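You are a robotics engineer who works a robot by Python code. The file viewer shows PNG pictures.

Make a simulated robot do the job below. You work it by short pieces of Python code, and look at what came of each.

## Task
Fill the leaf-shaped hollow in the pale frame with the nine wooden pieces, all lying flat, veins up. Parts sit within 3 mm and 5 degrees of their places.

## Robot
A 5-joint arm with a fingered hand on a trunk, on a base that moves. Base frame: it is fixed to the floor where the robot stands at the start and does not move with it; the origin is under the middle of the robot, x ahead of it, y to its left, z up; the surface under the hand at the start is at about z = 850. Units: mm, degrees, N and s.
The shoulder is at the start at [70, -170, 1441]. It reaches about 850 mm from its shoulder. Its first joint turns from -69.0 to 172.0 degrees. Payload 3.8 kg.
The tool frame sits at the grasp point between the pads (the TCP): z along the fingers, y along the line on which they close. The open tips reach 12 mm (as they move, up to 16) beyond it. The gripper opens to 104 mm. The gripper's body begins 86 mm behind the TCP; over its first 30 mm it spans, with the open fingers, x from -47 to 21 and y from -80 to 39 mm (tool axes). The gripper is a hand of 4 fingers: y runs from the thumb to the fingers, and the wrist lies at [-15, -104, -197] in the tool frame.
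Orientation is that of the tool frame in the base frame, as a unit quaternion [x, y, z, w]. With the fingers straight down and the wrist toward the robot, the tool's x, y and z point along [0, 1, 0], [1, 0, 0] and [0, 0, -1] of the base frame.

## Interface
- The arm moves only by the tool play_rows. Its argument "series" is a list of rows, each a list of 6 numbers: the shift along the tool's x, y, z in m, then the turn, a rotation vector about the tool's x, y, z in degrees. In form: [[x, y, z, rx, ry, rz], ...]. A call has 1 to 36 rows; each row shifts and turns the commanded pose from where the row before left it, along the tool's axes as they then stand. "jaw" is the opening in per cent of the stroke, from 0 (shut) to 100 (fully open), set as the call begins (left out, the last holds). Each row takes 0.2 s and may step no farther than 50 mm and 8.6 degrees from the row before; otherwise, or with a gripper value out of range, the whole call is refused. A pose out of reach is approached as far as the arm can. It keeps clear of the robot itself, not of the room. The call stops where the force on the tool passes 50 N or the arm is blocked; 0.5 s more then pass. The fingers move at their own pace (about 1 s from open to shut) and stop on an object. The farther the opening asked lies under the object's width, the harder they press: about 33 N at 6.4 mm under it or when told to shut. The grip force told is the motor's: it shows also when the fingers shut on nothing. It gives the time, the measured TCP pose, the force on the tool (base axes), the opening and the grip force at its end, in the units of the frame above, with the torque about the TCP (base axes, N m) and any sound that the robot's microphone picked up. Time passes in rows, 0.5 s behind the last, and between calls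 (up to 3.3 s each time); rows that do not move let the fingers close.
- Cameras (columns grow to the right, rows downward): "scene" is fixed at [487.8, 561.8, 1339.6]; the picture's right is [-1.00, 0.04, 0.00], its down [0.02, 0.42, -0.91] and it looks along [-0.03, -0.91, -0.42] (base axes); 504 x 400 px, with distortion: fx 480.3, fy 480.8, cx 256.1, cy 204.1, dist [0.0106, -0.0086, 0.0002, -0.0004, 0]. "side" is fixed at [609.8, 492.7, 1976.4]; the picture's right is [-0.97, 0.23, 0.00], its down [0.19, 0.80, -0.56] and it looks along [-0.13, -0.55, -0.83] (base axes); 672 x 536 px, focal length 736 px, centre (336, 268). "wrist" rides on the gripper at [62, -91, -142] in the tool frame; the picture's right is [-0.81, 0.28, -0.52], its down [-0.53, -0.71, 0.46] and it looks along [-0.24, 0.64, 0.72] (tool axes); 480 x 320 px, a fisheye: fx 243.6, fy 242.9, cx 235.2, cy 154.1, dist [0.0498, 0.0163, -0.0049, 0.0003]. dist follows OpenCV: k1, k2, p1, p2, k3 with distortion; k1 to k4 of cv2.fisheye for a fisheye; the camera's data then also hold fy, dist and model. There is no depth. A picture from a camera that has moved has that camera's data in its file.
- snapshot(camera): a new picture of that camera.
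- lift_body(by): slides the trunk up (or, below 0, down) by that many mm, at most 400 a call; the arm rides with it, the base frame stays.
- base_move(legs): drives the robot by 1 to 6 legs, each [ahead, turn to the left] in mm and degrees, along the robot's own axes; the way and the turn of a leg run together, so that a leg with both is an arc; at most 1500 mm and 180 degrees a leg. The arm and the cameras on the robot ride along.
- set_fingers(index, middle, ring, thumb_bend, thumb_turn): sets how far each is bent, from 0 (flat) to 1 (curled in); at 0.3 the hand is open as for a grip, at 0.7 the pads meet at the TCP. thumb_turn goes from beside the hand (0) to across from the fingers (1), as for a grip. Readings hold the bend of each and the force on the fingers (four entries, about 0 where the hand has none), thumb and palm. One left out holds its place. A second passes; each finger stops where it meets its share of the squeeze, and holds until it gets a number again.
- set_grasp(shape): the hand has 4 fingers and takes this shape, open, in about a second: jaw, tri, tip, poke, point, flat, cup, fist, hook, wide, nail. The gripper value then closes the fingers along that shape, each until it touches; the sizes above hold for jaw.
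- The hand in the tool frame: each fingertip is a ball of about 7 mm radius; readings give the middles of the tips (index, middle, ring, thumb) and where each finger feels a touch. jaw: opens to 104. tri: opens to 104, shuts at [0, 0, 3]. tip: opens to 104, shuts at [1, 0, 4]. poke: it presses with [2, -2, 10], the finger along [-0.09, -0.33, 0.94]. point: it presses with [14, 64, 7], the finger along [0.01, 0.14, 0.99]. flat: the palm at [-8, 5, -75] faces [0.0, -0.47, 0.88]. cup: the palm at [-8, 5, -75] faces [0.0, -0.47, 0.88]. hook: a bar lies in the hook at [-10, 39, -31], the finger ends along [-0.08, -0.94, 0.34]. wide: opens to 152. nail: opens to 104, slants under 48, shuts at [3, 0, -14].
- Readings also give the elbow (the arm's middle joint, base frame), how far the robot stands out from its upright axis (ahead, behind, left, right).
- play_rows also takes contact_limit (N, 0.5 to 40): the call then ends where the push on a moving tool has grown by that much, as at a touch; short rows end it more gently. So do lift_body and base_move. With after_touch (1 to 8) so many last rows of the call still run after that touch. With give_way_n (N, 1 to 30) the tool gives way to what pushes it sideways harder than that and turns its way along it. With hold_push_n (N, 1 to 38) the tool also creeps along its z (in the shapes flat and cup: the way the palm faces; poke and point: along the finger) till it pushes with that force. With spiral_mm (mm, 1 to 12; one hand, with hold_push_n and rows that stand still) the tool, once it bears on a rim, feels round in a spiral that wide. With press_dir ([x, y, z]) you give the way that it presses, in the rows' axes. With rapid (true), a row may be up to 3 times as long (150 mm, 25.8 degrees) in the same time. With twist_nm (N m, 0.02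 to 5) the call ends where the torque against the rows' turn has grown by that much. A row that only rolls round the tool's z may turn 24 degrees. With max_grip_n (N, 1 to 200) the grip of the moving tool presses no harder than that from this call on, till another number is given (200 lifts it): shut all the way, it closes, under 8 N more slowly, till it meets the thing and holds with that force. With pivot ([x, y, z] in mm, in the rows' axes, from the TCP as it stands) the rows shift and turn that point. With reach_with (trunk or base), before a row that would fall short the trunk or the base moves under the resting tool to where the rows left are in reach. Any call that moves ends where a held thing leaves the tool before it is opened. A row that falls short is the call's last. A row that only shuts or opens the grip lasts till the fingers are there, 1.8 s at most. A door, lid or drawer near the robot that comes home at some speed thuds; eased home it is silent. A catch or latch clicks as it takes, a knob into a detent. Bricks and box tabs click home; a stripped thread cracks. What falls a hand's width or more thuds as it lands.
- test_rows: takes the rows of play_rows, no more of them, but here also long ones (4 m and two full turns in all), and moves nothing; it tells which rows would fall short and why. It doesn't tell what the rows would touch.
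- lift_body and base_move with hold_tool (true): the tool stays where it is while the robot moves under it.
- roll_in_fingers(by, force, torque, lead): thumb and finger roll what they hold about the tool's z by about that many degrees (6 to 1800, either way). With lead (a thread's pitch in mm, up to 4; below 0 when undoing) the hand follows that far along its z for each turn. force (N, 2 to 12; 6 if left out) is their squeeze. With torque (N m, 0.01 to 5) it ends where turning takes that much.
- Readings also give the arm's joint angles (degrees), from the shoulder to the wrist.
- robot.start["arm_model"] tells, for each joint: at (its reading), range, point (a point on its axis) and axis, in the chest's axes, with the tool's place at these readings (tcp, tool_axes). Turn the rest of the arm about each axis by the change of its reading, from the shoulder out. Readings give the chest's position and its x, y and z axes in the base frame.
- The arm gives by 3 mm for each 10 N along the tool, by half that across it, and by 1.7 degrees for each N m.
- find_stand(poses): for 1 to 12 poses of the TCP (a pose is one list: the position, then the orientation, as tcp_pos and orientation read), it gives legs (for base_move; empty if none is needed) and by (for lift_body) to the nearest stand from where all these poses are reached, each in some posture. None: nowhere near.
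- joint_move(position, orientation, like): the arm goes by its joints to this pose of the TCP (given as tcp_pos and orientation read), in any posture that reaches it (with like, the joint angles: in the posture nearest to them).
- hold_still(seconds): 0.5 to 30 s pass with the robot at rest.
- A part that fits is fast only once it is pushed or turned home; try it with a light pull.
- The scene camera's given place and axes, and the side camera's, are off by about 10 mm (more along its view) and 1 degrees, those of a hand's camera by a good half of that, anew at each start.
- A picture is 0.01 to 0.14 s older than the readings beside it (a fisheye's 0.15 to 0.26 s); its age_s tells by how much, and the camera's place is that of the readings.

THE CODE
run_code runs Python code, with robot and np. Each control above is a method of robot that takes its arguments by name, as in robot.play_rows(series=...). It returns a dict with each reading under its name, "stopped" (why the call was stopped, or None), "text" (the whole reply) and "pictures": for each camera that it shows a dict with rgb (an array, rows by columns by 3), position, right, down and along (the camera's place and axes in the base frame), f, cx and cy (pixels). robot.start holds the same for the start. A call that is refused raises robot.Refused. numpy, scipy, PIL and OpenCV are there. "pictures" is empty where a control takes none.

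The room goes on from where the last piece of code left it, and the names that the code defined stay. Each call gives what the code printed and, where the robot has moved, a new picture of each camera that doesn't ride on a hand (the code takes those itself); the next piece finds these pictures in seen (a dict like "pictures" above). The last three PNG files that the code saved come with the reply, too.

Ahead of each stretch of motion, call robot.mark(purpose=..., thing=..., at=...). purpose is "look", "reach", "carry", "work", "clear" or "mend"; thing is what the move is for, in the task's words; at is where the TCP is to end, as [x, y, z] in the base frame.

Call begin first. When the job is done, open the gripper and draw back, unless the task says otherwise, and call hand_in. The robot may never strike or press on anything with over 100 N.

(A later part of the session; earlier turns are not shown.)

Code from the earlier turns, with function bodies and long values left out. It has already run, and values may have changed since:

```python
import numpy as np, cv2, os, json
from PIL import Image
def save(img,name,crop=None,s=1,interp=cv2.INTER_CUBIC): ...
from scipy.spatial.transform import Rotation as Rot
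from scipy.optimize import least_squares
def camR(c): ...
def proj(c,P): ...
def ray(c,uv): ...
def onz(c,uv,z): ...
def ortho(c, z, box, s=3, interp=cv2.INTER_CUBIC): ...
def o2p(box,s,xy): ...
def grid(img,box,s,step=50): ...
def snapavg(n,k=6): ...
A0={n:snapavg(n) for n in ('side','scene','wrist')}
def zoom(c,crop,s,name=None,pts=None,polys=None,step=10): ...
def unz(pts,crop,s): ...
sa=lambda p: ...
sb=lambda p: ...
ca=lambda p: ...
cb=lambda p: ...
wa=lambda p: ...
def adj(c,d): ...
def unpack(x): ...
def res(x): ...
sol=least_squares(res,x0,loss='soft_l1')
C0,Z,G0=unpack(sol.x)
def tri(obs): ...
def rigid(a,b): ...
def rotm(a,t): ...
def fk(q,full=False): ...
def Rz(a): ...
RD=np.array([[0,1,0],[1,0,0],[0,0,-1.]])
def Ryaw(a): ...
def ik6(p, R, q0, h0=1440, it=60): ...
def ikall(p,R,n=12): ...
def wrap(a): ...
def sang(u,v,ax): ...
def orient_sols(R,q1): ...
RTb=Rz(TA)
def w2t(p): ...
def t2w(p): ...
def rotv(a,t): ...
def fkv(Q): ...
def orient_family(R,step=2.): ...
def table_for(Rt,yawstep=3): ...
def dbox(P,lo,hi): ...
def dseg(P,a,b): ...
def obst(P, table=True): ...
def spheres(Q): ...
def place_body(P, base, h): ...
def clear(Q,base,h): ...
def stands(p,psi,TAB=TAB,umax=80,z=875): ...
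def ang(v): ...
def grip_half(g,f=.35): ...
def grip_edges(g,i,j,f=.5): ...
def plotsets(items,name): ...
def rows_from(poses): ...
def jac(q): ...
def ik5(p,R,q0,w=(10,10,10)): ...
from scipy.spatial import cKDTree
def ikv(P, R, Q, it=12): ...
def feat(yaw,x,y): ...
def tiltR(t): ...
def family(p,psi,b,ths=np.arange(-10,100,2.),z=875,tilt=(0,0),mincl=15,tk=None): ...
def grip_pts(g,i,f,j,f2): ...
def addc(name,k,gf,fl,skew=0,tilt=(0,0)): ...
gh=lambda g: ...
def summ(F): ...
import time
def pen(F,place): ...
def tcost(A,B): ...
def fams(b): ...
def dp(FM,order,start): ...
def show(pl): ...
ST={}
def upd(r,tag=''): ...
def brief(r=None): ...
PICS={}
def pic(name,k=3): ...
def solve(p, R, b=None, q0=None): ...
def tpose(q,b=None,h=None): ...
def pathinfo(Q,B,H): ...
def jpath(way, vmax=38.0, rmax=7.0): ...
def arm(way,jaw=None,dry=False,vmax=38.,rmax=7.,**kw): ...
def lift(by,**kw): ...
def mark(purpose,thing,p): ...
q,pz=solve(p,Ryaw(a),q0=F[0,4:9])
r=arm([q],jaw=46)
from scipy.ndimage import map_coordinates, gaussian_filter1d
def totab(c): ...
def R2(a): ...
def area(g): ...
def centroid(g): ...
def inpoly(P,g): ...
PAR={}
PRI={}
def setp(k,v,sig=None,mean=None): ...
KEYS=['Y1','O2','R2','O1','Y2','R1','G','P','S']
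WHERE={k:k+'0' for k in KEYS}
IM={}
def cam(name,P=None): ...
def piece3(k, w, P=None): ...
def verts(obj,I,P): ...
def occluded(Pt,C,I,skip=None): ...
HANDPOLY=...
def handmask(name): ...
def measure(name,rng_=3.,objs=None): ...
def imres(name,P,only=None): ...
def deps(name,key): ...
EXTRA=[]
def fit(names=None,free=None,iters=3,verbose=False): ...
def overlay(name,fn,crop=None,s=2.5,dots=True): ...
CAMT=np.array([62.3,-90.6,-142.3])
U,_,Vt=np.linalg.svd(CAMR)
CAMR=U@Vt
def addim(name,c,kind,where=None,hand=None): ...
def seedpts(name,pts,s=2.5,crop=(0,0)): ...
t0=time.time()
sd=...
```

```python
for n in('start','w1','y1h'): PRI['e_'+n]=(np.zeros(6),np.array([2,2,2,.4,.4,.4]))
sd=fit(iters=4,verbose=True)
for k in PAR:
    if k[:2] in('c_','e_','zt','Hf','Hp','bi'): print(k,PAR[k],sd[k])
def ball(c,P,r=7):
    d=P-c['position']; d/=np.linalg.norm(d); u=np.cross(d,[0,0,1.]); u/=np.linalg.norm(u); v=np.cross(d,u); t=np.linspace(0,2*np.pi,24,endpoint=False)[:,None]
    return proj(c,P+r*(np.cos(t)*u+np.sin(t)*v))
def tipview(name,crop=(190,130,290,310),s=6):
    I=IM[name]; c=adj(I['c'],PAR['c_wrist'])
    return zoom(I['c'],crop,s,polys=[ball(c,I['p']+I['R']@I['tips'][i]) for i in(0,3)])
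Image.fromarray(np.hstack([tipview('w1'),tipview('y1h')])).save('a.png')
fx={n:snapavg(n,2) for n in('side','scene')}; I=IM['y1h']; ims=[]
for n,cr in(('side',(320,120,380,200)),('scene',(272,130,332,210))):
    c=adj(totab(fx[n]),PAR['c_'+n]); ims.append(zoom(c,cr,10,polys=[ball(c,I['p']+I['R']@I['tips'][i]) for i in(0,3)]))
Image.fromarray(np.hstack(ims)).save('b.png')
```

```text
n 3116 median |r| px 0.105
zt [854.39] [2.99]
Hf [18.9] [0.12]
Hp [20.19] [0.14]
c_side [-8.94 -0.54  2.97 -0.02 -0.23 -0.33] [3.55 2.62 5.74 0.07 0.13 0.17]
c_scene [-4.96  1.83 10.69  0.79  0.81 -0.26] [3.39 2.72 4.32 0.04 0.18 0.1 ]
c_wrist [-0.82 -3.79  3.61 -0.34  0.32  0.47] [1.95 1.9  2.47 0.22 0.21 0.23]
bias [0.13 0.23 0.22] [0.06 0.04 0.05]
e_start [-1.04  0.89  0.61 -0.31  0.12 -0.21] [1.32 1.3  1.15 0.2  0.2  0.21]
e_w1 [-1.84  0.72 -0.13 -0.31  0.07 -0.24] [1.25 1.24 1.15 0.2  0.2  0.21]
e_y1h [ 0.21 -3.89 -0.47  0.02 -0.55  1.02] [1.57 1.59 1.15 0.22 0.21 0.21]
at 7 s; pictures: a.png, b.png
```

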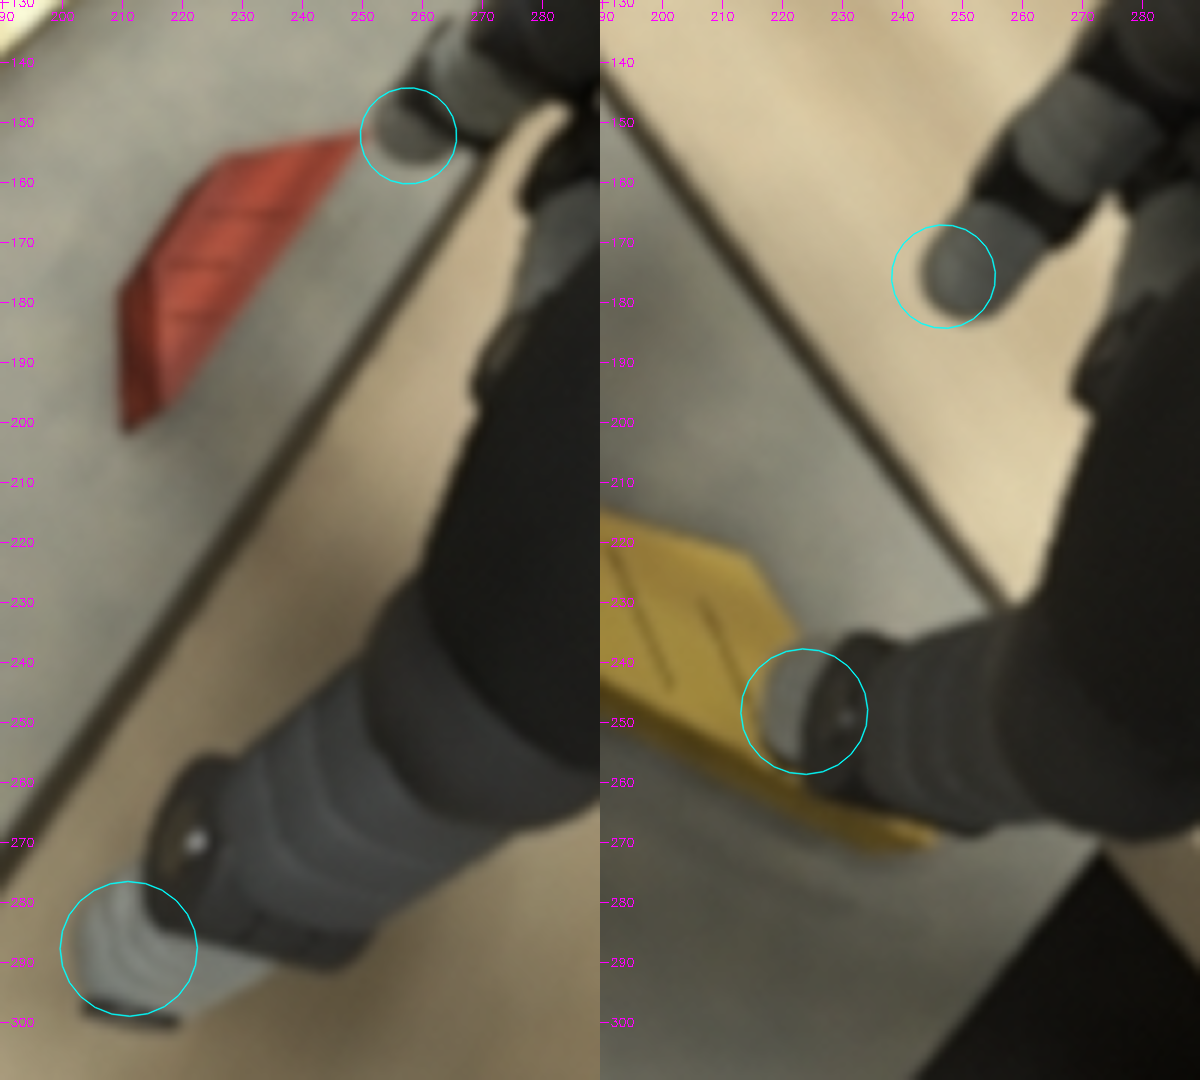

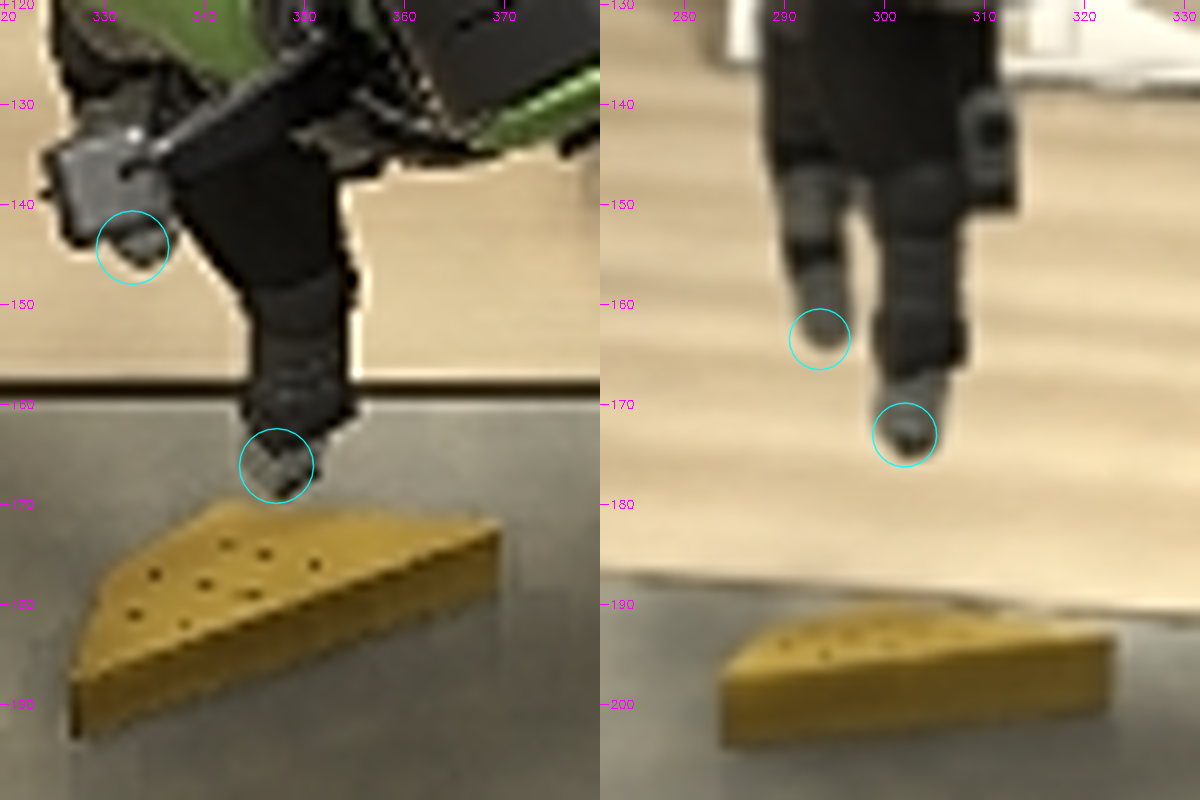

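```python
setp('k_wrist',[0,0,0,0,0],[.5,1,1,.3,.3]); setp('k_side',[0,0,0,0,0],[.3,1,1,.1,.1]); setp('k_scene',[0,0,0,0,0],[.3,1,1,.1,.1])
def intr(c,kind,P):
    k=P['k_'+kind]; c=dict(c); fy=c.get('fy',c['f']); c['f']=c['f']*(1+k[0]/100); c['fy']=fy*(1+k[0]/100+k[4]/100); c['cx']=c['cx']+k[1]; c['cy']=c['cy']+k[2]
    if 'dist' in c: d=np.array(c['dist']); d[0]+=k[3]/100; c['dist']=d
    return c
def cam(name,P=None):
    P=P or PAR; I=IM[name]; c=I['c']
    if I['kind']=='wrist':
        e=P['e_'+name]; Re=Rot.from_rotvec(np.radians(e[3:])).as_matrix(); c=dict(c)
        c['position']=I['p']+Re@(c['position']-I['p'])+e[:3]
        for k in('right','down','along'): c[k]=Re@c[k]
    return intr(adj(c,P['c_'+I['kind']]),I['kind'],P)
_deps=deps
def deps(name,key): return list(IM[name]['obs']) if key=='k_'+IM[name]['kind'] else _deps(name,key)
def truetool(name):
    I=IM[name]; e=PAR['e_'+name]; return I['p']+e[:3],Rot.from_rotvec(np.radians(e[3:])).as_matrix()@I['R']
TIPW=[('y1h',0,(251.3,175.0)),('y1h',3,(227.5,248)),('w1',0,(259,149.5)),('w1',3,(214,288.5))]
TIPF=[('y1h','side0',0,(333.8,143.2)),('y1h','side0',3,(347.4,165.8)),('y1h','scene0',0,(294,161.7)),('y1h','scene0',3,(302.7,172.4))]
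def tipres():
    r=[]
    for n,i,uv in TIPW:
        p,R=truetool(n); r.append((proj(cam(n),p+R@IM[n]['tips'][i])[0]-uv)/1.5)
    for n,f,i,uv in TIPF:
        p,R=truetool(n); r.append((proj(cam(f),p+R@IM[n]['tips'][i])[0]-uv)/.7)
    return np.concatenate(r)
EXTRA[:]=[(tipres,['c_wrist','k_wrist','c_side','k_side','c_scene','k_scene','e_y1h','e_w1'])]
PRI['c_wrist']=(np.zeros(6),np.array([4,4,6,.5,.5,.5]))
for it in range(2):
    sd=fit(iters=4,verbose=True)
    for n in IM: measure(n,1.5)
for k in PAR:
    if k[:2] in('c_','e_','zt','Hf','Hp','bi','k_'): print(k,PAR[k],sd[k])
print(tipres())
fr=PAR['frame'].reshape(4,2); print(np.linalg.norm(np.roll(fr,-1,0)-fr,axis=1),[ang(x) for x in np.roll(fr,-1,0)-fr])
for k in KEYS:
    g=PAR['sh_'+k].reshape(-1,2); print(k,np.linalg.norm(np.roll(g,-1,0)-g,axis=1))
p,R=truetool('y1h'); print(p,(piece3('Y1','Y10')[0]-p)@R)
```

```text
n 3116 median |r| px 0.096
n 3121 median |r| px 0.095
zt [853.47] [1.59]
Hf [19.] [0.12]
Hp [20.24] [0.14]
c_side [-7.96  1.43  4.37 -0.07 -0.24 -0.36] [3.57 2.71 5.78 0.12 0.15 0.17]
c_scene [-5.34  3.98 12.79  0.65  0.8  -0.27] [3.35 1.63 4.36 0.12 0.2  0.09]
c_wrist [-2.03 -5.09  5.6  -0.62  0.27  0.44] [0.84 0.94 1.33 0.25 0.25 0.23]
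bias [0.18 0.27 0.28] [0.06 0.04 0.05]
e_start [ 0.02  0.55  0.26 -0.25  0.04 -0.27] [1.17 1.1  1.13 0.21 0.21 0.21]
e_w1 [-1.08  0.39 -0.03 -0.3   0.01 -0.3 ] [1.1  1.05 1.12 0.21 0.21 0.21]
e_y1h [-1.07 -3.76  0.26 -0.21 -0.6   0.97] [1.13 1.12 1.14 0.23 0.22 0.21]
k_wrist [-0.94  0.61 -2.73  0.53 -0.07] [0.24 0.79 0.76 0.11 0.13]
k_side [ 0.11  0.57 -0.01  0.   -0.04] [0.28 0.98 0.98 0.1  0.09]
k_scene [-0.07 -0.15 -0.7   0.01  0.06] [0.24 0.91 0.96 0.1  0.1 ]
[-1.8   0.42 -1.17  0.42  0.2   1.71 -0.48 -0.01 -1.16 -1.47  0.72 -2.65 -0.13  0.75  0.29 -0.78]
[233.8  234.83 233.31 234.48] [np.float64(-179.8715105854849), np.float64(90.07515037196916), np.float64(0.04292025693563105), np.float64(-89.80358578036159)]
Y1 [58.64 29.19 28.71 97.15]
O2 [42.44 34.44 31.33 94.35]
R2 [ 56.21  35.03  38.11 111.02]
O1 [ 57.34  34.06  36.72 112.79]
Y2 [ 54.24  31.43  32.58 104.41]
R1 [ 46.13  36.28  32.28 100.12]
G [28.24 31.07 33.76 21.02 21.78 46.23]
P [27.74 27.4  29.21 20.03 17.76 46.63]
S [25.68 48.53 14.92 52.66 25.86]
[ 474.55 -352.25  938.87] [[-57.34 -21.45  64.8 ]
 [ -7.21   8.96  65.2 ]
 [ 21.17   2.1   65.26]
 [ 39.8  -19.74  65.17]]
at 7 s; pictures: none, as the robot has not moved
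```

```python
LS={'O1':[None,2,1,0],'R2':[None,21,22,0],'Y2':[None,2,3,4],'R1':[None,6,5,4],'Y1':[None,21,20,19],'O2':[None,17,18,19],'G':[None,10,9,8,7,6],'P':[None,13,14,15,16,17],'S':[None,10,11,12,13]}
# shared edges: (piece, vertex), (piece, vertex); both edges run from vertex 0 (the leaf's centre)
SH=[(('O1',3),('R2',3)),(('Y2',3),('R1',3)),(('Y1',3),('O2',3)),(('O1',1),('Y2',1)),(('R2',1),('Y1',1)),(('R1',1),('G',5)),(('O2',1),('P',5)),(('G',1),('S',1)),(('P',1),('S',4))]
def shp(k): return PAR['sh_'+k].reshape(-1,2)
def put(k,po): return shp(k)@R2(po[2]).T+po[:2]
def outn(g,i,j):
    e=g[j]-g[i]; n=np.array([e[1],-e[0]])/np.linalg.norm(e); return n if n@(g[i]-g.mean(0))>0 else -n
def gaps(PO):
    Lf=PAR['leaf'].reshape(-1,2); G={k:put(k,PO[k]) for k in PO}; gw={};gp={}
    for k in PO:
        g=G[k]; s=LS[k]
        for i in range(1,len(g)-1):
            n=outn(g,i,i+1); a,b=Lf[s[i]],Lf[s[i+1]]; e=(b-a)/np.linalg.norm(b-a); m=np.array([e[1],-e[0]]); m*=np.sign(m@n)
            gw[k,i]=np.array([(a-g[i])@m,(a-g[i+1])@m])
    for (k,i),(l,j) in SH:
        if k in G and l in G:
            n=outn(G[k],0,i); gp[k,l]=np.array([(G[l][0]-G[k][0])@n,(G[l][j]-G[k][0])@n])
    return gw,gp
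def layout(verbose=True):
    Lf=PAR['leaf'].reshape(-1,2); cc=np.mean([Lf[6],Lf[17]],0); x0=[]
    for k in KEYS:
        R,t,th=rigid(shp(k),np.vstack([cc,Lf[LS[k][1:]]])); x0+=[t[0],t[1],th]
    def f(x):
        gw,gp=gaps({k:x[3*i:3*i+3] for i,k in enumerate(KEYS)}); return np.r_[np.concatenate(list(gw.values()))-x[-2],np.concatenate(list(gp.values()))-x[-1]]
    s=least_squares(f,np.r_[x0,1,1]); PO={k:s.x[3*i:3*i+3] for i,k in enumerate(KEYS)}
    if verbose: print('wall gap %.2f piece gap %.2f rms %.2f max %.2f'%(s.x[-2],s.x[-1],s.fun.std(),np.abs(s.fun).max()))
    return PO
PO=layout(); print(PO); print(gaps(PO))
zoom(IM['y1h']['c'],(0,40,60,150),10,'a.png');
```

```text
wall gap 0.87 piece gap 1.38 rms 0.54 max 1.64
{'Y1': array([ 717.33, -145.93,   57.35]), 'O2': array([ 697.25, -137.17,   56.93]), 'R2': array([ 741.27, -177.2 ,   -3.34]), 'O1': array([ 738.72, -199.8 ,   -3.59]), 'Y2': array([ 720.05, -229.88,  -56.  ]), 'R1': array([ 702.16, -239.41,  -55.91]), 'G': array([ 662.08, -223.61, -112.7 ]), 'P': array([ 659.67, -153.66,  114.87]), 'S': array([ 633.72, -188.  , -179.44])}
({('Y1', 1): array([1.42, 1.2 ]), ('Y1', 2): array([0.66, 0.67]), ('O2', 1): array([0.62, 0.83]), ('O2', 2): array([0.97, 1.18]), ('R2', 1): array([0.64, 0.91]), ('R2', 2): array([0.11, 1.5 ]), ('O1', 1): array([0.35, 1.27]), ('O1', 2): array([0.73, 0.86]), ('Y2', 1): array([1.03, 0.59]), ('Y2', 2): array([0.77, 0.84]), ('R1', 1): array([0.82, 1.34]), ('R1', 2): array([0.13, 1.11]), ('G', 1): array([2.4 , 0.05]), ('G', 2): array([-0.09,  1.02]), ('G', 3): array([-0.32,  2.51]), ('G', 4): array([1.68, 0.61]), ('P', 1): array([0.6 , 1.03]), ('P', 2): array([1.25, 1.03]), ('P', 3): array([1.49, 0.65]), ('P', 4): array([1.07, 0.88]), ('S', 1): array([0.25, 0.74]), ('S', 2): array([ 2.23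, -0.06]), ('S', 3): array([0.56, 0.08])}, {('O1', 'R2'): array([0.96, 1.33]), ('Y2', 'R1'): array([1.19, 1.12]), ('Y1', 'O2'): array([1.68, 1.48]), ('O1', 'Y2'): array([1.23, 1.29]), ('R2', 'Y1'): array([1.45, 1.1 ]), ('R1', 'G'): array([1.79, 0.42]), ('O2', 'P'): array([1.91, 1.29]), ('G', 'S'): array([1.55, 1.52]), ('P', 'S'): array([1.83, 1.67])})
at 7 s; pictures: a.png
```

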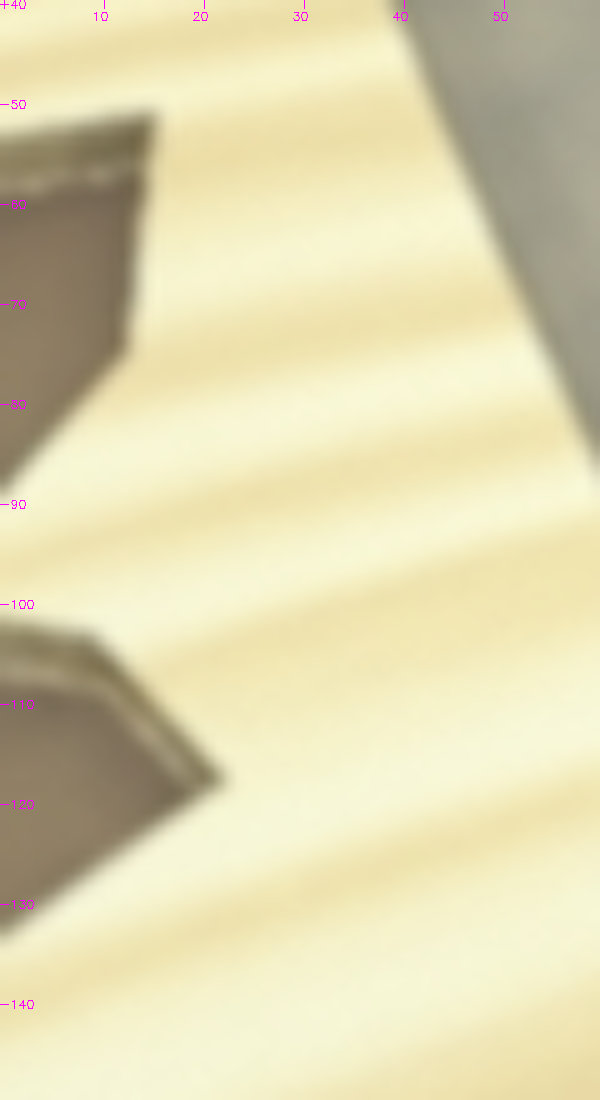

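```python
setp('lay',np.r_[np.concatenate([PO[k] for k in KEYS]),.9,1.4],[10]*27+[1,1])
def layPO(): x=PAR['lay']; return {k:x[3*i:3*i+3].copy() for i,k in enumerate(KEYS)}
def layres():
    gw,gp=gaps(layPO()); x=PAR['lay']; return np.r_[np.concatenate(list(gw.values()))-x[-2],np.concatenate(list(gp.values()))-x[-1]]/.3
EXTRA.append((layres,['lay','leaf']+['sh_'+k for k in KEYS]))
for it in range(2):
    sd=fit(iters=3,verbose=True)
    for n in IM: measure(n,1.5)
print(PAR['lay'][-2:],layres().std()*.3)
def halfgrip(k,s,skew=None):
    # pinch point s mm from the notch on the outer edge; direction midrib -> outer edge, square to the bisector
    g=shp(k); e=(g[2]-g[1])/np.linalg.norm(g[2]-g[1]); m=(g[3]-g[0])/np.linalg.norm(g[3]-g[0]); no=outn(g,1,2); nm=outn(g,0,3)
    d=no-nm; d/=np.linalg.norm(d)
    if skew is not None: d=R2(skew)@d
    A=g[1]+s*e+7*no; t=((g[0]+7*nm-A)@nm)/(d@nm); B=A+t*d
    return (A+B)/2,ang(d),abs(t)
def gripworld(gr,po,fl): return R2(po[2])@gr[0]+po[:2],float(wrap(gr[1]+po[2]+fl))
def top_z(): return PAR['zt'][0]+PAR['Hp'][0]
def servo(name,ps,Rs):
    # joints and trunk shift that bring the true tool (as measured in picture `name`) to ps,Rs
    pt,Rt=truetool(name); pc,Rc=tpose(ST['q']); pn=pc+ps-pt; Rn=Rs@Rt.T@Rc
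    q,pz=solve(pn,Rn); dz_arm=pz+ST['h']-pc[2]; by=ps[2]-pt[2]-dz_arm
    print('servo: shift',(ps-pt).round(2),'turn',Rot.from_matrix(Rs@Rt.T).as_rotvec(degrees=True).round(2),'dq',(q-ST['q']).round(2),'arm dz %.1f trunk %.1f'%(dz_arm,by))
    return q,by
gr=halfgrip('Y1',10); gp_,ga=gripworld(gr,PAR['po_Y10'],0); print(gr,gp_,ga,gripworld(gr,layPO()['Y1'],0))
q,by=servo('y1h',np.r_[gp_,top_z()],Ryaw(ga))
```

```text
n 3134 median |r| px 0.096
n 3126 median |r| px 0.095
[0.71 1.5 ] 0.07900934970662636
(array([ 6.27, -2.47]), np.float64(-82.9994288691897), np.float64(41.111796187093915)) [ 473.63 -345.45] -57.69867723268726 (array([ 722.59, -141.88]), -26.2324395014071)
servo: shift [ -0.93   6.87 -65.1 ] turn [0.27 0.35 6.3 ] dq [-1.85  0.55  1.05  3.99 -3.82] arm dz -1.5 trunk -63.6
at 7 s; pictures: none, as the robot has not moved
```

```python
mark('reach','yellow piece',np.r_[gp_,top_z()])
arm([q]); lift(by+20); 
def autoalign(name,rngs=(6,4,2.5,1.5),free=None):
    for rg in rngs:
        measure(name,rg); sd=fit([name],free or ['e_'+name],iters=3)
    r=np.concatenate(list(imres(name,PAR).values())); print(name,'n',len(r),'med px %.2f'%(np.median(np.abs(r))*.35),'e',PAR['e_'+name]); return sd
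def look(name,prev=None,k=3,where=None):
    c=pic(name,k); addim(name,c,'wrist',where); PRI['e_'+name]=(np.zeros(6),np.array([2,2,2,.4,.4,.4]))
    if prev: PAR['e_'+name]=PAR['e_'+prev].copy()
look('y1m','y1h'); autoalign('y1m',(3,2,1.5)); overlay('y1m','a.png')
p,R=truetool('y1m'); print(p,ang(R[:,1]),(piece3('Y1','Y10')[0]-p)@R,ST['r']['fingertips'])
```

```text
arm: 2 rows, clearance 110, tcp z 937..938, tilt max 0, end [ 473.1 -342.3  936.9]
t 8.1 stop None | tcp(t) [ 473.7 -341.6  937.6] yaw -58.78 tilt [ 0.39 -0.29] | q [-25.8  41.4 112.6 -82.4  93.1] h 1441.9 b [72.51  4.11 14.39] | F [0.1, 0.1, -0.2] gap 45.9 grip 0.1
   q err [-0.    0.04  0.2  -0.3   0.06]
t 9.1 stop None | tcp(t) [ 472.4 -340.9  892.4] yaw -58.67 tilt [ 0.62 -0.25] | q [-25.7  41.1 112.  -81.9  92.9] h 1399.9 b [72.9   3.8  14.39] | F [-0.5, 0.7, -1.7] gap 45.9 grip 0.1
y1m n 438 med px 0.14 e [-2.29 -1.5   0.62 -0.14 -0.04 -0.17]
[ 471.53 -342.43  893.67] -58.82990993892098 [[-57.42 -15.86  20.28]
 [-10.18  18.94  19.73]
 [ 18.65  14.67  19.63]
 [ 39.14  -5.42  19.72]] [[0.9, 31.7, 4.4], [-9.5, -2.9, -47.7], [-24.9, -6.9, -55.2], [0.3, -32.2, 3.1]]
at 9 s; pictures: scene, side, a.png
```

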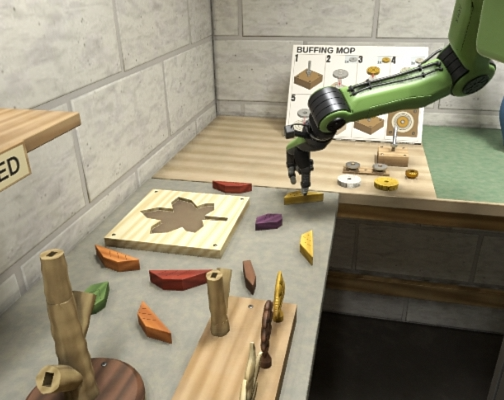

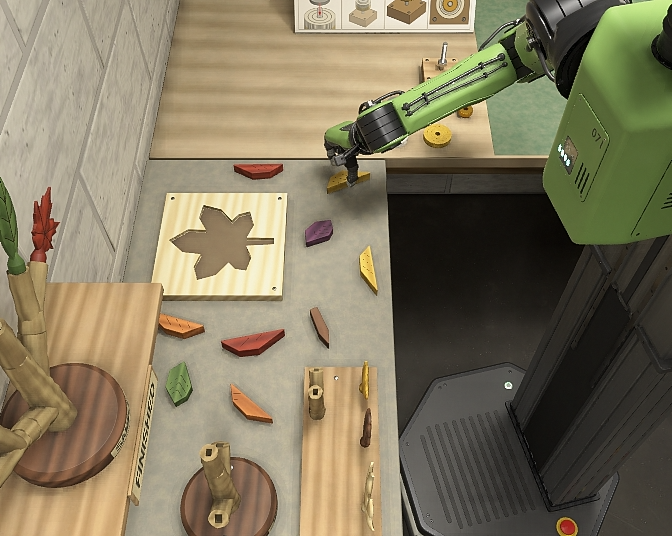

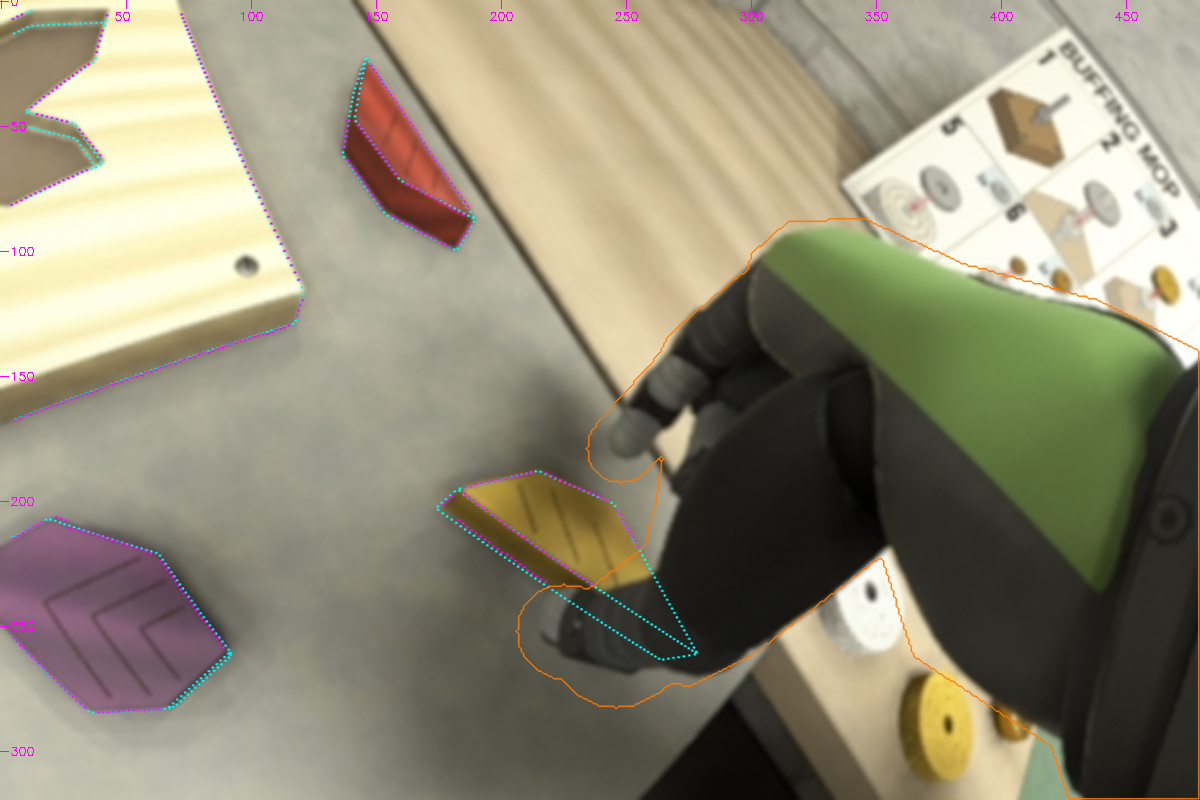

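```python
def grip(jaw,n=1,**kw):
    r=upd(robot.play_rows(series=[[0.]*6]*n,jaw=jaw,**kw),'grip'); brief(); print('   tips',r['fingertips'][0],r['fingertips'][3],r['finger forces'],{k:v for k,v in r.items() if 'touch' in k}); return r
lift(-20,contact_limit=6)
look('y1b','y1m'); autoalign('y1b',(3,2,1.5)); p,R=truetool('y1b'); print((piece3('Y1','Y10')[0]-p)@R)
r=grip(0,max_grip_n=12); print(r['text'])
look('y1g','y1b'); autoalign('y1g',(3,2,1.5))
overlay('y1b','a.png',(160,110,320,290),6); overlay('y1g','b.png',(160,110,320,290),6)
```

```text
t 11.0 stop None | tcp(t) [ 473.5 -341.3  871.6] yaw -58.67 tilt [ 0.5  -0.27] | q [-25.8  41.3 112.5 -82.3  93. ] h 1378.8 b [72.87  3.89 14.39] | F [0.4, 0.0, -0.6] gap 45.9 grip 0.2
y1b n 358 med px 0.23 e [-1.4   0.07  0.95  0.08  0.   -0.12]
[[-57.9  -15.07  -0.07]
 [-10.69  19.78  -0.59]
 [ 18.15  15.54  -0.68]
 [ 38.66  -4.53  -0.59]]
t 12.5 stop None | tcp(t) [ 473.6 -341.2  871.5] yaw -58.67 tilt [ 0.5  -0.27] | q [-25.8  41.3 112.4 -82.2  93. ] h 1378.8 b [72.87  3.89 14.39] | F [0.5, 0.2, -0.4] gap 26.3 grip 12.3
   tips [0.1, 18.9, 2.6] [-0.3, -17.8, 3.4] [7.8, 0.0, 0.0, 0.1, 7.9, 0.0] {'touch': [[0.5, 15.4, 3.3], None, None, [0.0, -12.6, 3.5]]}
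clock: 12.5
tcp_pos: [375.4, -446.9, 871.5]
orientation: [0.989, 0.149, -0.003, -0.004]
contact_force: [0.5, 0.2, -0.4]
mean force: [-0.03, -0.08, 0.09]
torque: [-0.03, 0.0, 0.0]
finger_gap: 26.3
grasp_force: 12.3
shape: tip
bend: [0.61, 0.94, 0.96, 0.61, 1.0]
finger forces: [7.8, 0.0, 0.0, 0.1, 7.9, 0.0]
fingertips: [[0.1, 18.9, 2.6], [-8.9, -3.1, -50.1], [-25.4, -7.7, -58.1], [-0.3, -17.8, 3.4]]
touch: [[0.5, 15.4, 3.3], -, -, [0.0, -12.6, 3.5]]
joint angles: [-25.8, 41.3, 0.0, 112.4, 0.0, -82.2, 93.0]
elbow: [59.5, -406.8, 1136.1]
joints allow a turn about the tool's z of: [10.0, 0.0]
trunk travel left (down, up): [-830.0, 110.0]
robot x, y, heading: [72.6, -12.0, 0.2]
stands out: [348.0, 272.0, 309.0, 482.0]
chest position: [71.6, -14.1, 1378.8]
chest axes: [[1.0, 0.0034, 0.0], [-0.0034, 1.0, 0.0003], [0.0, -0.0003, 1.0]]
y1g n 290 med px 0.25 e [-1.2  -0.57  1.58  0.08  0.21 -0.06]
at 13 s; pictures: scene, side, a.png, b.png
```

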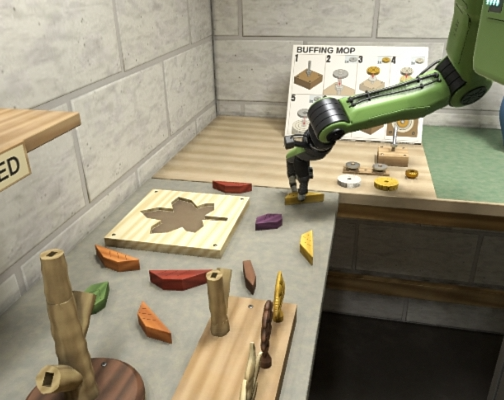

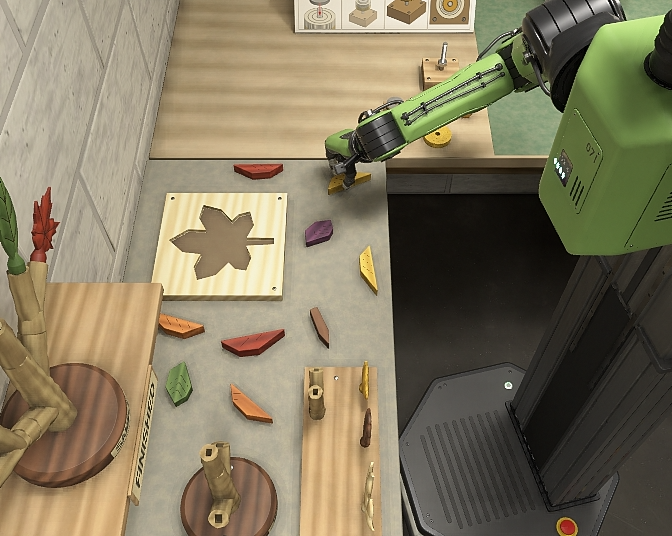

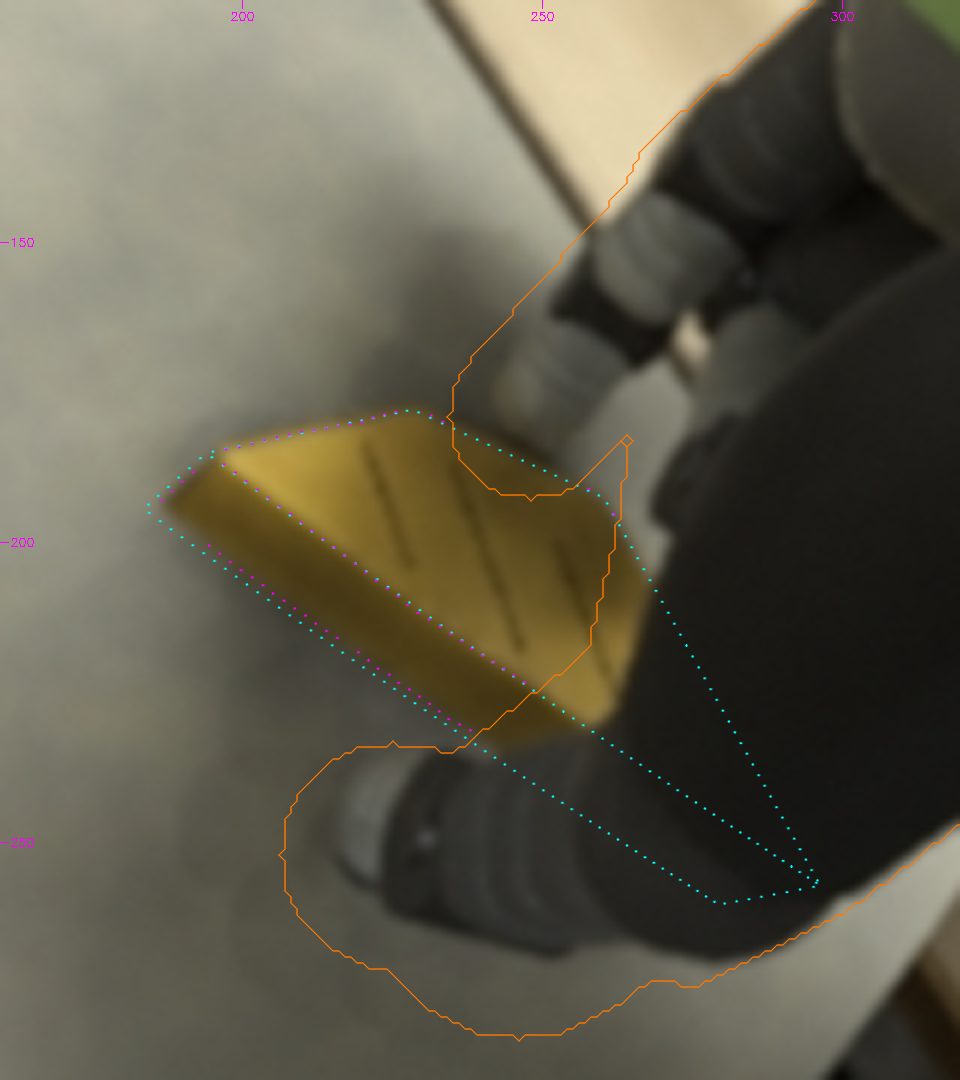

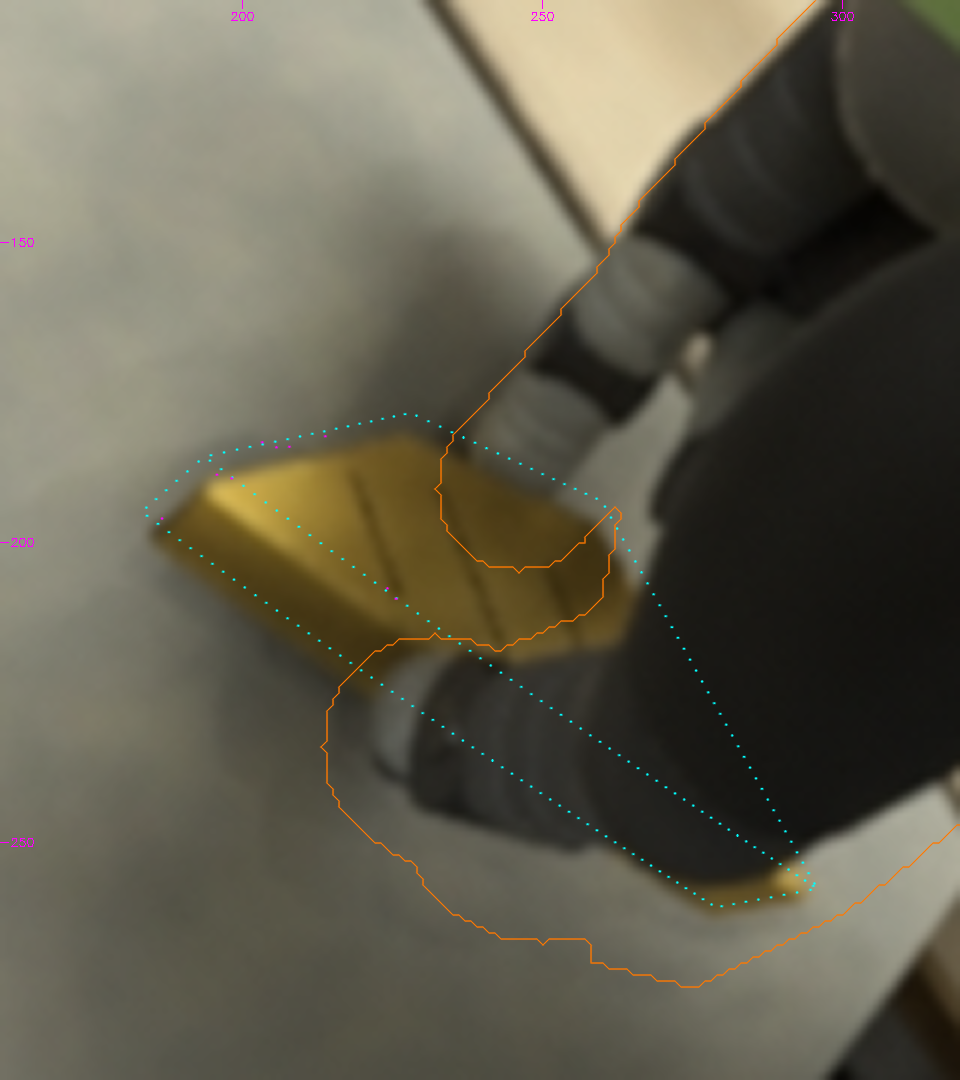

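```python
def piece3(k,w,P=None,name=None):
    P=P or PAR; g=P['sh_'+k].reshape(-1,2); po=P['po_'+w]; H=P['Hp'][0]
    R=Rot.from_euler('ZXY',[po[2],po[4],po[5]],degrees=True).as_matrix(); g3=np.c_[g,np.zeros(len(g))]
    if w.endswith('h'):
        p,Rt=truetool(name); F=Rt@RD.T; o=p+F@[po[0],po[1],po[3]]; R=F@R
    else:
        z0=P['zt'][0]+po[3]+(P['Hf'][0]-P['D'][0] if w.endswith('s') else 0); o=np.array([po[0],po[1],z0+H])
    return g3@R.T+o,(g3-[0,0,H])@R.T+o
def verts(obj,I,P):
    if obj in('leaf','frame'):
        g=P[obj].reshape(-1,2); zf=P['zt'][0]+P['Hf'][0]; zb=P['zt'][0] if obj=='frame' else zf-P['D'][0]
        return np.vstack([np.c_[g,np.full(len(g),zf)],np.c_[g,np.full(len(g),zb)]])
    return np.vstack(piece3(obj,I['where'][obj],P,I['name']))
def occluded(Pt,C,I,skip=None):
    d=C-Pt; d/=np.linalg.norm(d,axis=1)[:,None]; ts=np.r_[.8,np.arange(1.6,30,1.5),np.arange(30,130,3.)]; X=Pt[:,None]+d[:,None]*ts[None,:,None]; occ=np.zeros(len(Pt),bool)
    for k,w in I['where'].items():
        if w is None or k==skip: continue
        t,b=piece3(k,w,None,I['name']); m=(X[...,2]<t[:,2].mean()-.1)&(X[...,2]>b[:,2].mean())&(np.linalg.norm(X[...,:2]-t[:,:2].mean(0),axis=-1)<70)
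        if m.any(): mm=np.zeros_like(m); mm[m]=inpoly(X[m][:,:2],t[:,:2]); occ|=mm.any(1)
    zf=PAR['zt'][0]+PAR['Hf'][0]; m=X[...,2]<zf-.1
    if m.any(): mm=np.zeros_like(m); mm[m]=inpoly(X[m][:,:2],PAR['frame'].reshape(-1,2))&~inpoly(X[m][:,:2],PAR['leaf'].reshape(-1,2)); occ|=mm.any(1)
    return occ
for n in IM: IM[n]['name']=n
_addim=addim
def addim(name,c,kind,where=None,hand=None): _addim(name,c,kind,where,hand); IM[name]['name']=name
def handmask(name):
    # 1: hides everything, 2: the index finger (behind a held piece)
    I=IM[name]; m=np.zeros(I['f'].shape[:2],np.uint8)
    if I['kind']=='wrist':
        c=intr(adj(I['c'],PAR['c_wrist']),'wrist',PAR); tp=I['tips']; w=lambda x:proj(c,I['p']+I['R']@np.array(x,float))[0]
        ix=w([0,tp[0][1],3])+[1.5,0]; th=w([0,tp[3][1],3])+[1.5,0]; ii=lambda x:np.round(x).astype(np.int32)
        mid=np.array([262+.35*(ix[0]-244)+8,158+.6*(ix[1]-187)])
        cv2.line(m,ii(ix).tolist(),ii(mid).tolist(),2,25); cv2.line(m,ii(mid).tolist(),(303,122),2,32); cv2.fillPoly(m,[ii([mid,(305,122),(300,170),(272,168)])],2)
        top=th+np.array([(-14,-1),(-10,-12),(-2,-16),(15,-14),(28,-16)]); bot=th+np.array([(62,29),(45,31),(25,26),(10,22),(-4,17),(-11,11)])
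        if tp[3][1]<-45: top[3:,1]-=(12,22)
        cv2.fillPoly(m,[ii(np.vstack([top,[(263,200),(265,183),(274,166),(292,135),(298,101),(315,87),(345,86),(385,104),(440,119),(482,140),(485,322),(426,322),(418,298),(363,263),(351,224)],bot]))],1)
    if I.get('hand') is not None:
        for pl in I['hand']: cv2.fillPoly(m,[np.array(pl,np.int32)],1)
    return m
import inspect
def measure(name,rng_=3.,objs=None):
    I=IM[name]; c=cam(name); C=c['position']; hm=handmask(name); f=I['f']; H,W=hm.shape; out=[]; segs=[]
    for obj in ['leaf','frame']+[k for k,w in I['where'].items() if w]:
        V=verts(obj,I,PAR); n=len(V)//2; sg=np.sign(area(V[:n,:2]))*(-1 if obj=='leaf' else 1); front=[]
        for i in range(n):
            e=V[(i+1)%n]-V[i]; nn=sg*np.array([e[1],-e[0],0]); front.append(nn@(C-V[i])>0)
        E=[(i,(i+1)%n,'t' if not front[i] else 'c') for i in range(n)]+[(n+i,n+(i+1)%n,'b') for i in range(n) if front[i]]
        if obj!='leaf': E+=[(i,n+i,'v') for i in range(n) if front[i]!=front[i-1]]
        for a,b,ty in E:
            if ((V[[a,b]]-C)@c['along']).min()<20: continue
            uv=proj(c,V[[a,b]]); Lp=np.linalg.norm(uv[1]-uv[0])
            if Lp<1: continue
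            m=max(2,int(Lp/(2. if obj!='frame' else 4.))); t=(np.arange(m)+.5)/m; Pt=V[a]+t[:,None]*(V[b]-V[a]); u=proj(c,Pt)
            ok=(u[:,0]>4)&(u[:,0]<W-5)&(u[:,1]>4)&(u[:,1]<H-5)
            if not ok.any(): continue
            t,Pt,u=t[ok],Pt[ok],u[ok]; ok=~occluded(Pt,C,I,skip=obj); t,Pt,u=t[ok],Pt[ok],u[ok]
            if not len(t): continue
            tg=proj(c,Pt+(V[b]-V[a])*1e-3)-u; tg/=np.linalg.norm(tg,axis=1)[:,None]; nr=np.c_[tg[:,1],-tg[:,0]]
            if ty=='v': inner=proj(c,V.mean(0))[0]-u
            else: e=V[b]-V[a]; inner=proj(c,Pt-sg*np.array([e[1],-e[0],0])*1e-3)-u
            nr*=-np.sign((nr*inner).sum(1))[:,None]; segs.append((obj,a,b,ty,t,u,nr,Lp))
    allu=np.vstack([s[5] for s in segs]); sid=np.concatenate([np.full(len(s[4]),i) for i,s in enumerate(segs)]); kd=cKDTree(allu)
    sep={'wrist':3.2,'scene':2.6,'side':2.0}[I['kind']]; I['segs']=segs
    for i,(obj,a,b,ty,t,u,nr,Lp) in enumerate(segs):
        if objs is not None and obj not in objs: continue
        if obj=='leaf' and ty=='b': continue
        hv=hm[u[:,1].round().astype(int),u[:,0].round().astype(int)]; held=obj in KEYS and I['where'][obj].endswith('h')
        ok=((hv==0)|((hv==2)&held))&(t*Lp>1.8)&((1-t)*Lp>1.8)
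        for j,nb in enumerate(kd.query_ball_point(u,sep)):
            if any(sid[x]!=i for x in nb): ok[j]=False
        t,u,nr=t[ok],u[ok],nr[ok]
        if not len(t): continue
        s=np.arange(-rng_-1.5,rng_+1.51,.25); tg=np.c_[-nr[:,1],nr[:,0]]; prof=0
        for o in(-.7,0,.7):
            X=u[:,None]+nr[:,None]*s[None,:,None]+tg[:,None]*o
            prof=prof+np.stack([map_coordinates(f[...,ch],[X[...,1],X[...,0]],order=1,mode='nearest') for ch in range(3)],-1)/3
        if obj in('leaf','frame'): prof=prof[...,2:3]*1.7
        g=np.linalg.norm(gaussian_filter1d(prof,2.4,axis=1,order=1,mode='nearest')*4,axis=-1)
        pk=(g[:,1:-1]>=g[:,:-2])&(g[:,1:-1]>g[:,2:])&(np.abs(s[1:-1])<=rng_)
        sc=np.where(pk,g[:,1:-1]*np.exp(-.5*(s[1:-1]/(rng_*.8))**2),0); j=sc.argmax(1)+1; ii=np.arange(len(t))
        g0,g1,g2=g[ii,j-1],g[ii,j],g[ii,j+1]; off=s[j]+.25*.5*(g0-g2)/np.minimum(g0-2*g1+g2,-1e-6)
        ok=(sc.max(1)>0)&(g1>4.5)
        for x in np.where(ok)[0]: out.append((obj,a,b,t[x],u[x]+nr[x]*off[x],nr[x],min(1,g1[x]/14)*(.5 if ty in 'b' else 1),ty))
    ob={}
    for obj in set(o[0] for o in out):
        L=[o for o in out if o[0]==obj]; ob[obj]=[np.array([o[i] for o in L]) for i in range(1,8)]
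    I['obs']=ob
def tohand(k,w,name,gname=None):
    # start an in-hand pose from the piece's pose on the table; it stands on the table in picture gname
    p,Rt=truetool(name); F=Rt@RD.T; po=PAR['po_'+w]; o=F.T@(np.array([po[0],po[1],top_z()])-p); a=Rot.from_matrix(F.T@Rz(po[2])).as_euler('ZXY',degrees=True)
    setp('po_'+k+'h',[o[0],o[1],a[0],o[2],a[1],a[2]],[4,4,5,2,2,2]); WHERE[k]=k+'h'
tohand('Y1','Y10','y1b'); IM['y1g']['where']['Y1']='Y1h'; PAR['po_Y1h'][0]-=3; PAR['e_y1g']=PAR['e_y1b'].copy()
autoalign('y1g',(3,3,2,1.5),['e_y1g','po_Y1h'])
def ontable(k,w,name):
    def f():
        t,b=piece3(k,w,None,name); return (b[:,2]-PAR['zt'][0])/.15
    EXTRA.append((f,['po_'+w,'e_'+name,'zt','Hp']))
ontable('Y1','Y1h','y1g')
for it in range(3):
    for n in IM: measure(n,2)
    sd=fit(iters=3,verbose=True)
def report():
    for k in PAR:
        if k[:2] in('c_','e_','zt','Hf','Hp','bi','k_','D') or k.endswith('h'): print(k,PAR[k],sd[k] if k in sd else '')
    print('gaps',PAR['lay'][-2:],layres().std()*.3)
report(); overlay('y1b','a.png',s=2.6); overlay('y1g','b.png',(160,110,320,290),6)
for n in ('y1h','y1m','y1b','y1g'):
    r=imres(n,PAR); print(n,{o:{ty:round(float(np.median((r[o]/IM[n]['obs'][o][5])[IM[n]['obs'][o][6]==ty]))*.35,2) for ty in set(IM[n]['obs'][o][6])} for o in r})
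```

```text
y1g n 320 med px 0.19 e [-1.11 -0.85  2.39  0.23  0.51  0.02]
n 3502 median |r| px 0.108
n 3502 median |r| px 0.105
n 3514 median |r| px 0.105
zt [853.15] [1.23]
Hf [18.91] [0.13]
Hp [19.61] [0.11]
D [7.] [3.]
c_side [-7.25  0.79  5.36 -0.03 -0.18 -0.36] [3.47 2.56 5.62 0.12 0.14 0.16]
c_scene [-5.03  3.78 13.62  0.67  0.84 -0.26] [3.22 1.38 4.18 0.12 0.2  0.09]
c_wrist [-2.2  -6.19  6.34 -0.63  0.24  0.44] [0.72 0.8  1.15 0.22 0.22 0.2 ]
bias [0.14 0.22 0.26] [0.06 0.04 0.06]
e_start [ 0.63  1.08  0.05 -0.33 -0.06 -0.16] [1.   0.92 0.88 0.17 0.17 0.16]
e_w1 [-0.35  0.95 -0.28 -0.36 -0.07 -0.19] [0.93 0.87 0.86 0.17 0.17 0.16]
e_y1h [-0.13 -3.89 -0.55 -0.19 -0.7   1.1 ] [0.81 0.81 0.82 0.18 0.16 0.15]
k_wrist [-1.08  0.37 -4.04  0.44 -0.28] [0.21 0.77 0.73 0.11 0.12]
k_side [ 0.18  0.56  0.1   0.   -0.01] [0.28 0.98 0.98 0.1  0.09]
k_scene [-0.06  0.01 -0.77  0.01  0.08] [0.24 0.92 0.96 0.1  0.1 ]
e_y1m [-1.54 -1.18  0.03 -0.1  -0.09 -0.13] [0.79 0.79 0.82 0.16 0.16 0.15]
e_y1b [-0.76  0.56  0.45  0.16  0.01 -0.14] [0.79 0.78 0.84 0.16 0.16 0.16]
e_y1g [-0.6   0.05  0.83  0.1   0.12 -0.12] [0.79 0.79 0.84 0.16 0.16 0.16]
po_Y1h [-1.06 -6.6  85.25 -0.46 -0.96 -0.4 ] [1.15 1.1  1.42 0.89 0.32 0.2 ]
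gaps [0.53 1.59] 0.09526162772453904
y1h {'R1': {np.str_('v'): 0.32, np.str_('c'): -0.01, np.str_('t'): -0.04, np.str_('b'): 0.1}, 'frame': {np.str_('v'): 0.43, np.str_('c'): -0.04, np.str_('t'): 0.03, np.str_('b'): 0.21}, 'leaf': {np.str_('c'): 0.11, np.str_('t'): 0.11}, 'Y1': {np.str_('c'): -0.07, np.str_('t'): -0.02, np.str_('b'): 0.38}, 'P': {np.str_('t'): -0.13}}
y1m {'R1': {np.str_('v'): 0.25, np.str_('c'): -0.06, np.str_('t'): -0.02, np.str_('b'): 0.07}, 'frame': {np.str_('v'): 0.33, np.str_('t'): -0.02, np.str_('b'): -0.01}, 'leaf': {np.str_('c'): 0.04, np.str_('t'): -0.02}, 'Y1': {np.str_('v'): 0.57, np.str_('c'): -0.14, np.str_('t'): -0.07, np.str_('b'): 0.76}, 'P': {np.str_('t'): 0.02}}
y1b {'R1': {np.str_('v'): 0.22, np.str_('c'): -0.05, np.str_('t'): 0.02, np.str_('b'): 0.05}, 'frame': {np.str_('v'): 0.23, np.str_('t'): -0.08}, 'leaf': {np.str_('c'): 0.05, np.str_('t'): -0.01}, 'Y1': {np.str_('v'): 0.69, np.str_('c'): -0.04, np.str_('t'): -0.09, np.str_('b'): 0.73}, 'P': {np.str_('t'): 0.06}}
y1g {'R1': {np.str_('v'): 0.19, np.str_('c'): -0.01, np.str_('t'): -0.03, np.str_('b'): 0.06}, 'frame': {np.str_('v'): 0.1, np.str_('t'): -0.05}, 'leaf': {np.str_('c'): 0.01, np.str_('t'): 0.01}, 'Y1': {np.str_('v'): 0.37, np.str_('c'): -0.16, np.str_('t'): 0.0, np.str_('b'): 0.49}, 'P': {np.str_('t'): 0.01}}
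at 13 s; pictures: a.png, b.png
```

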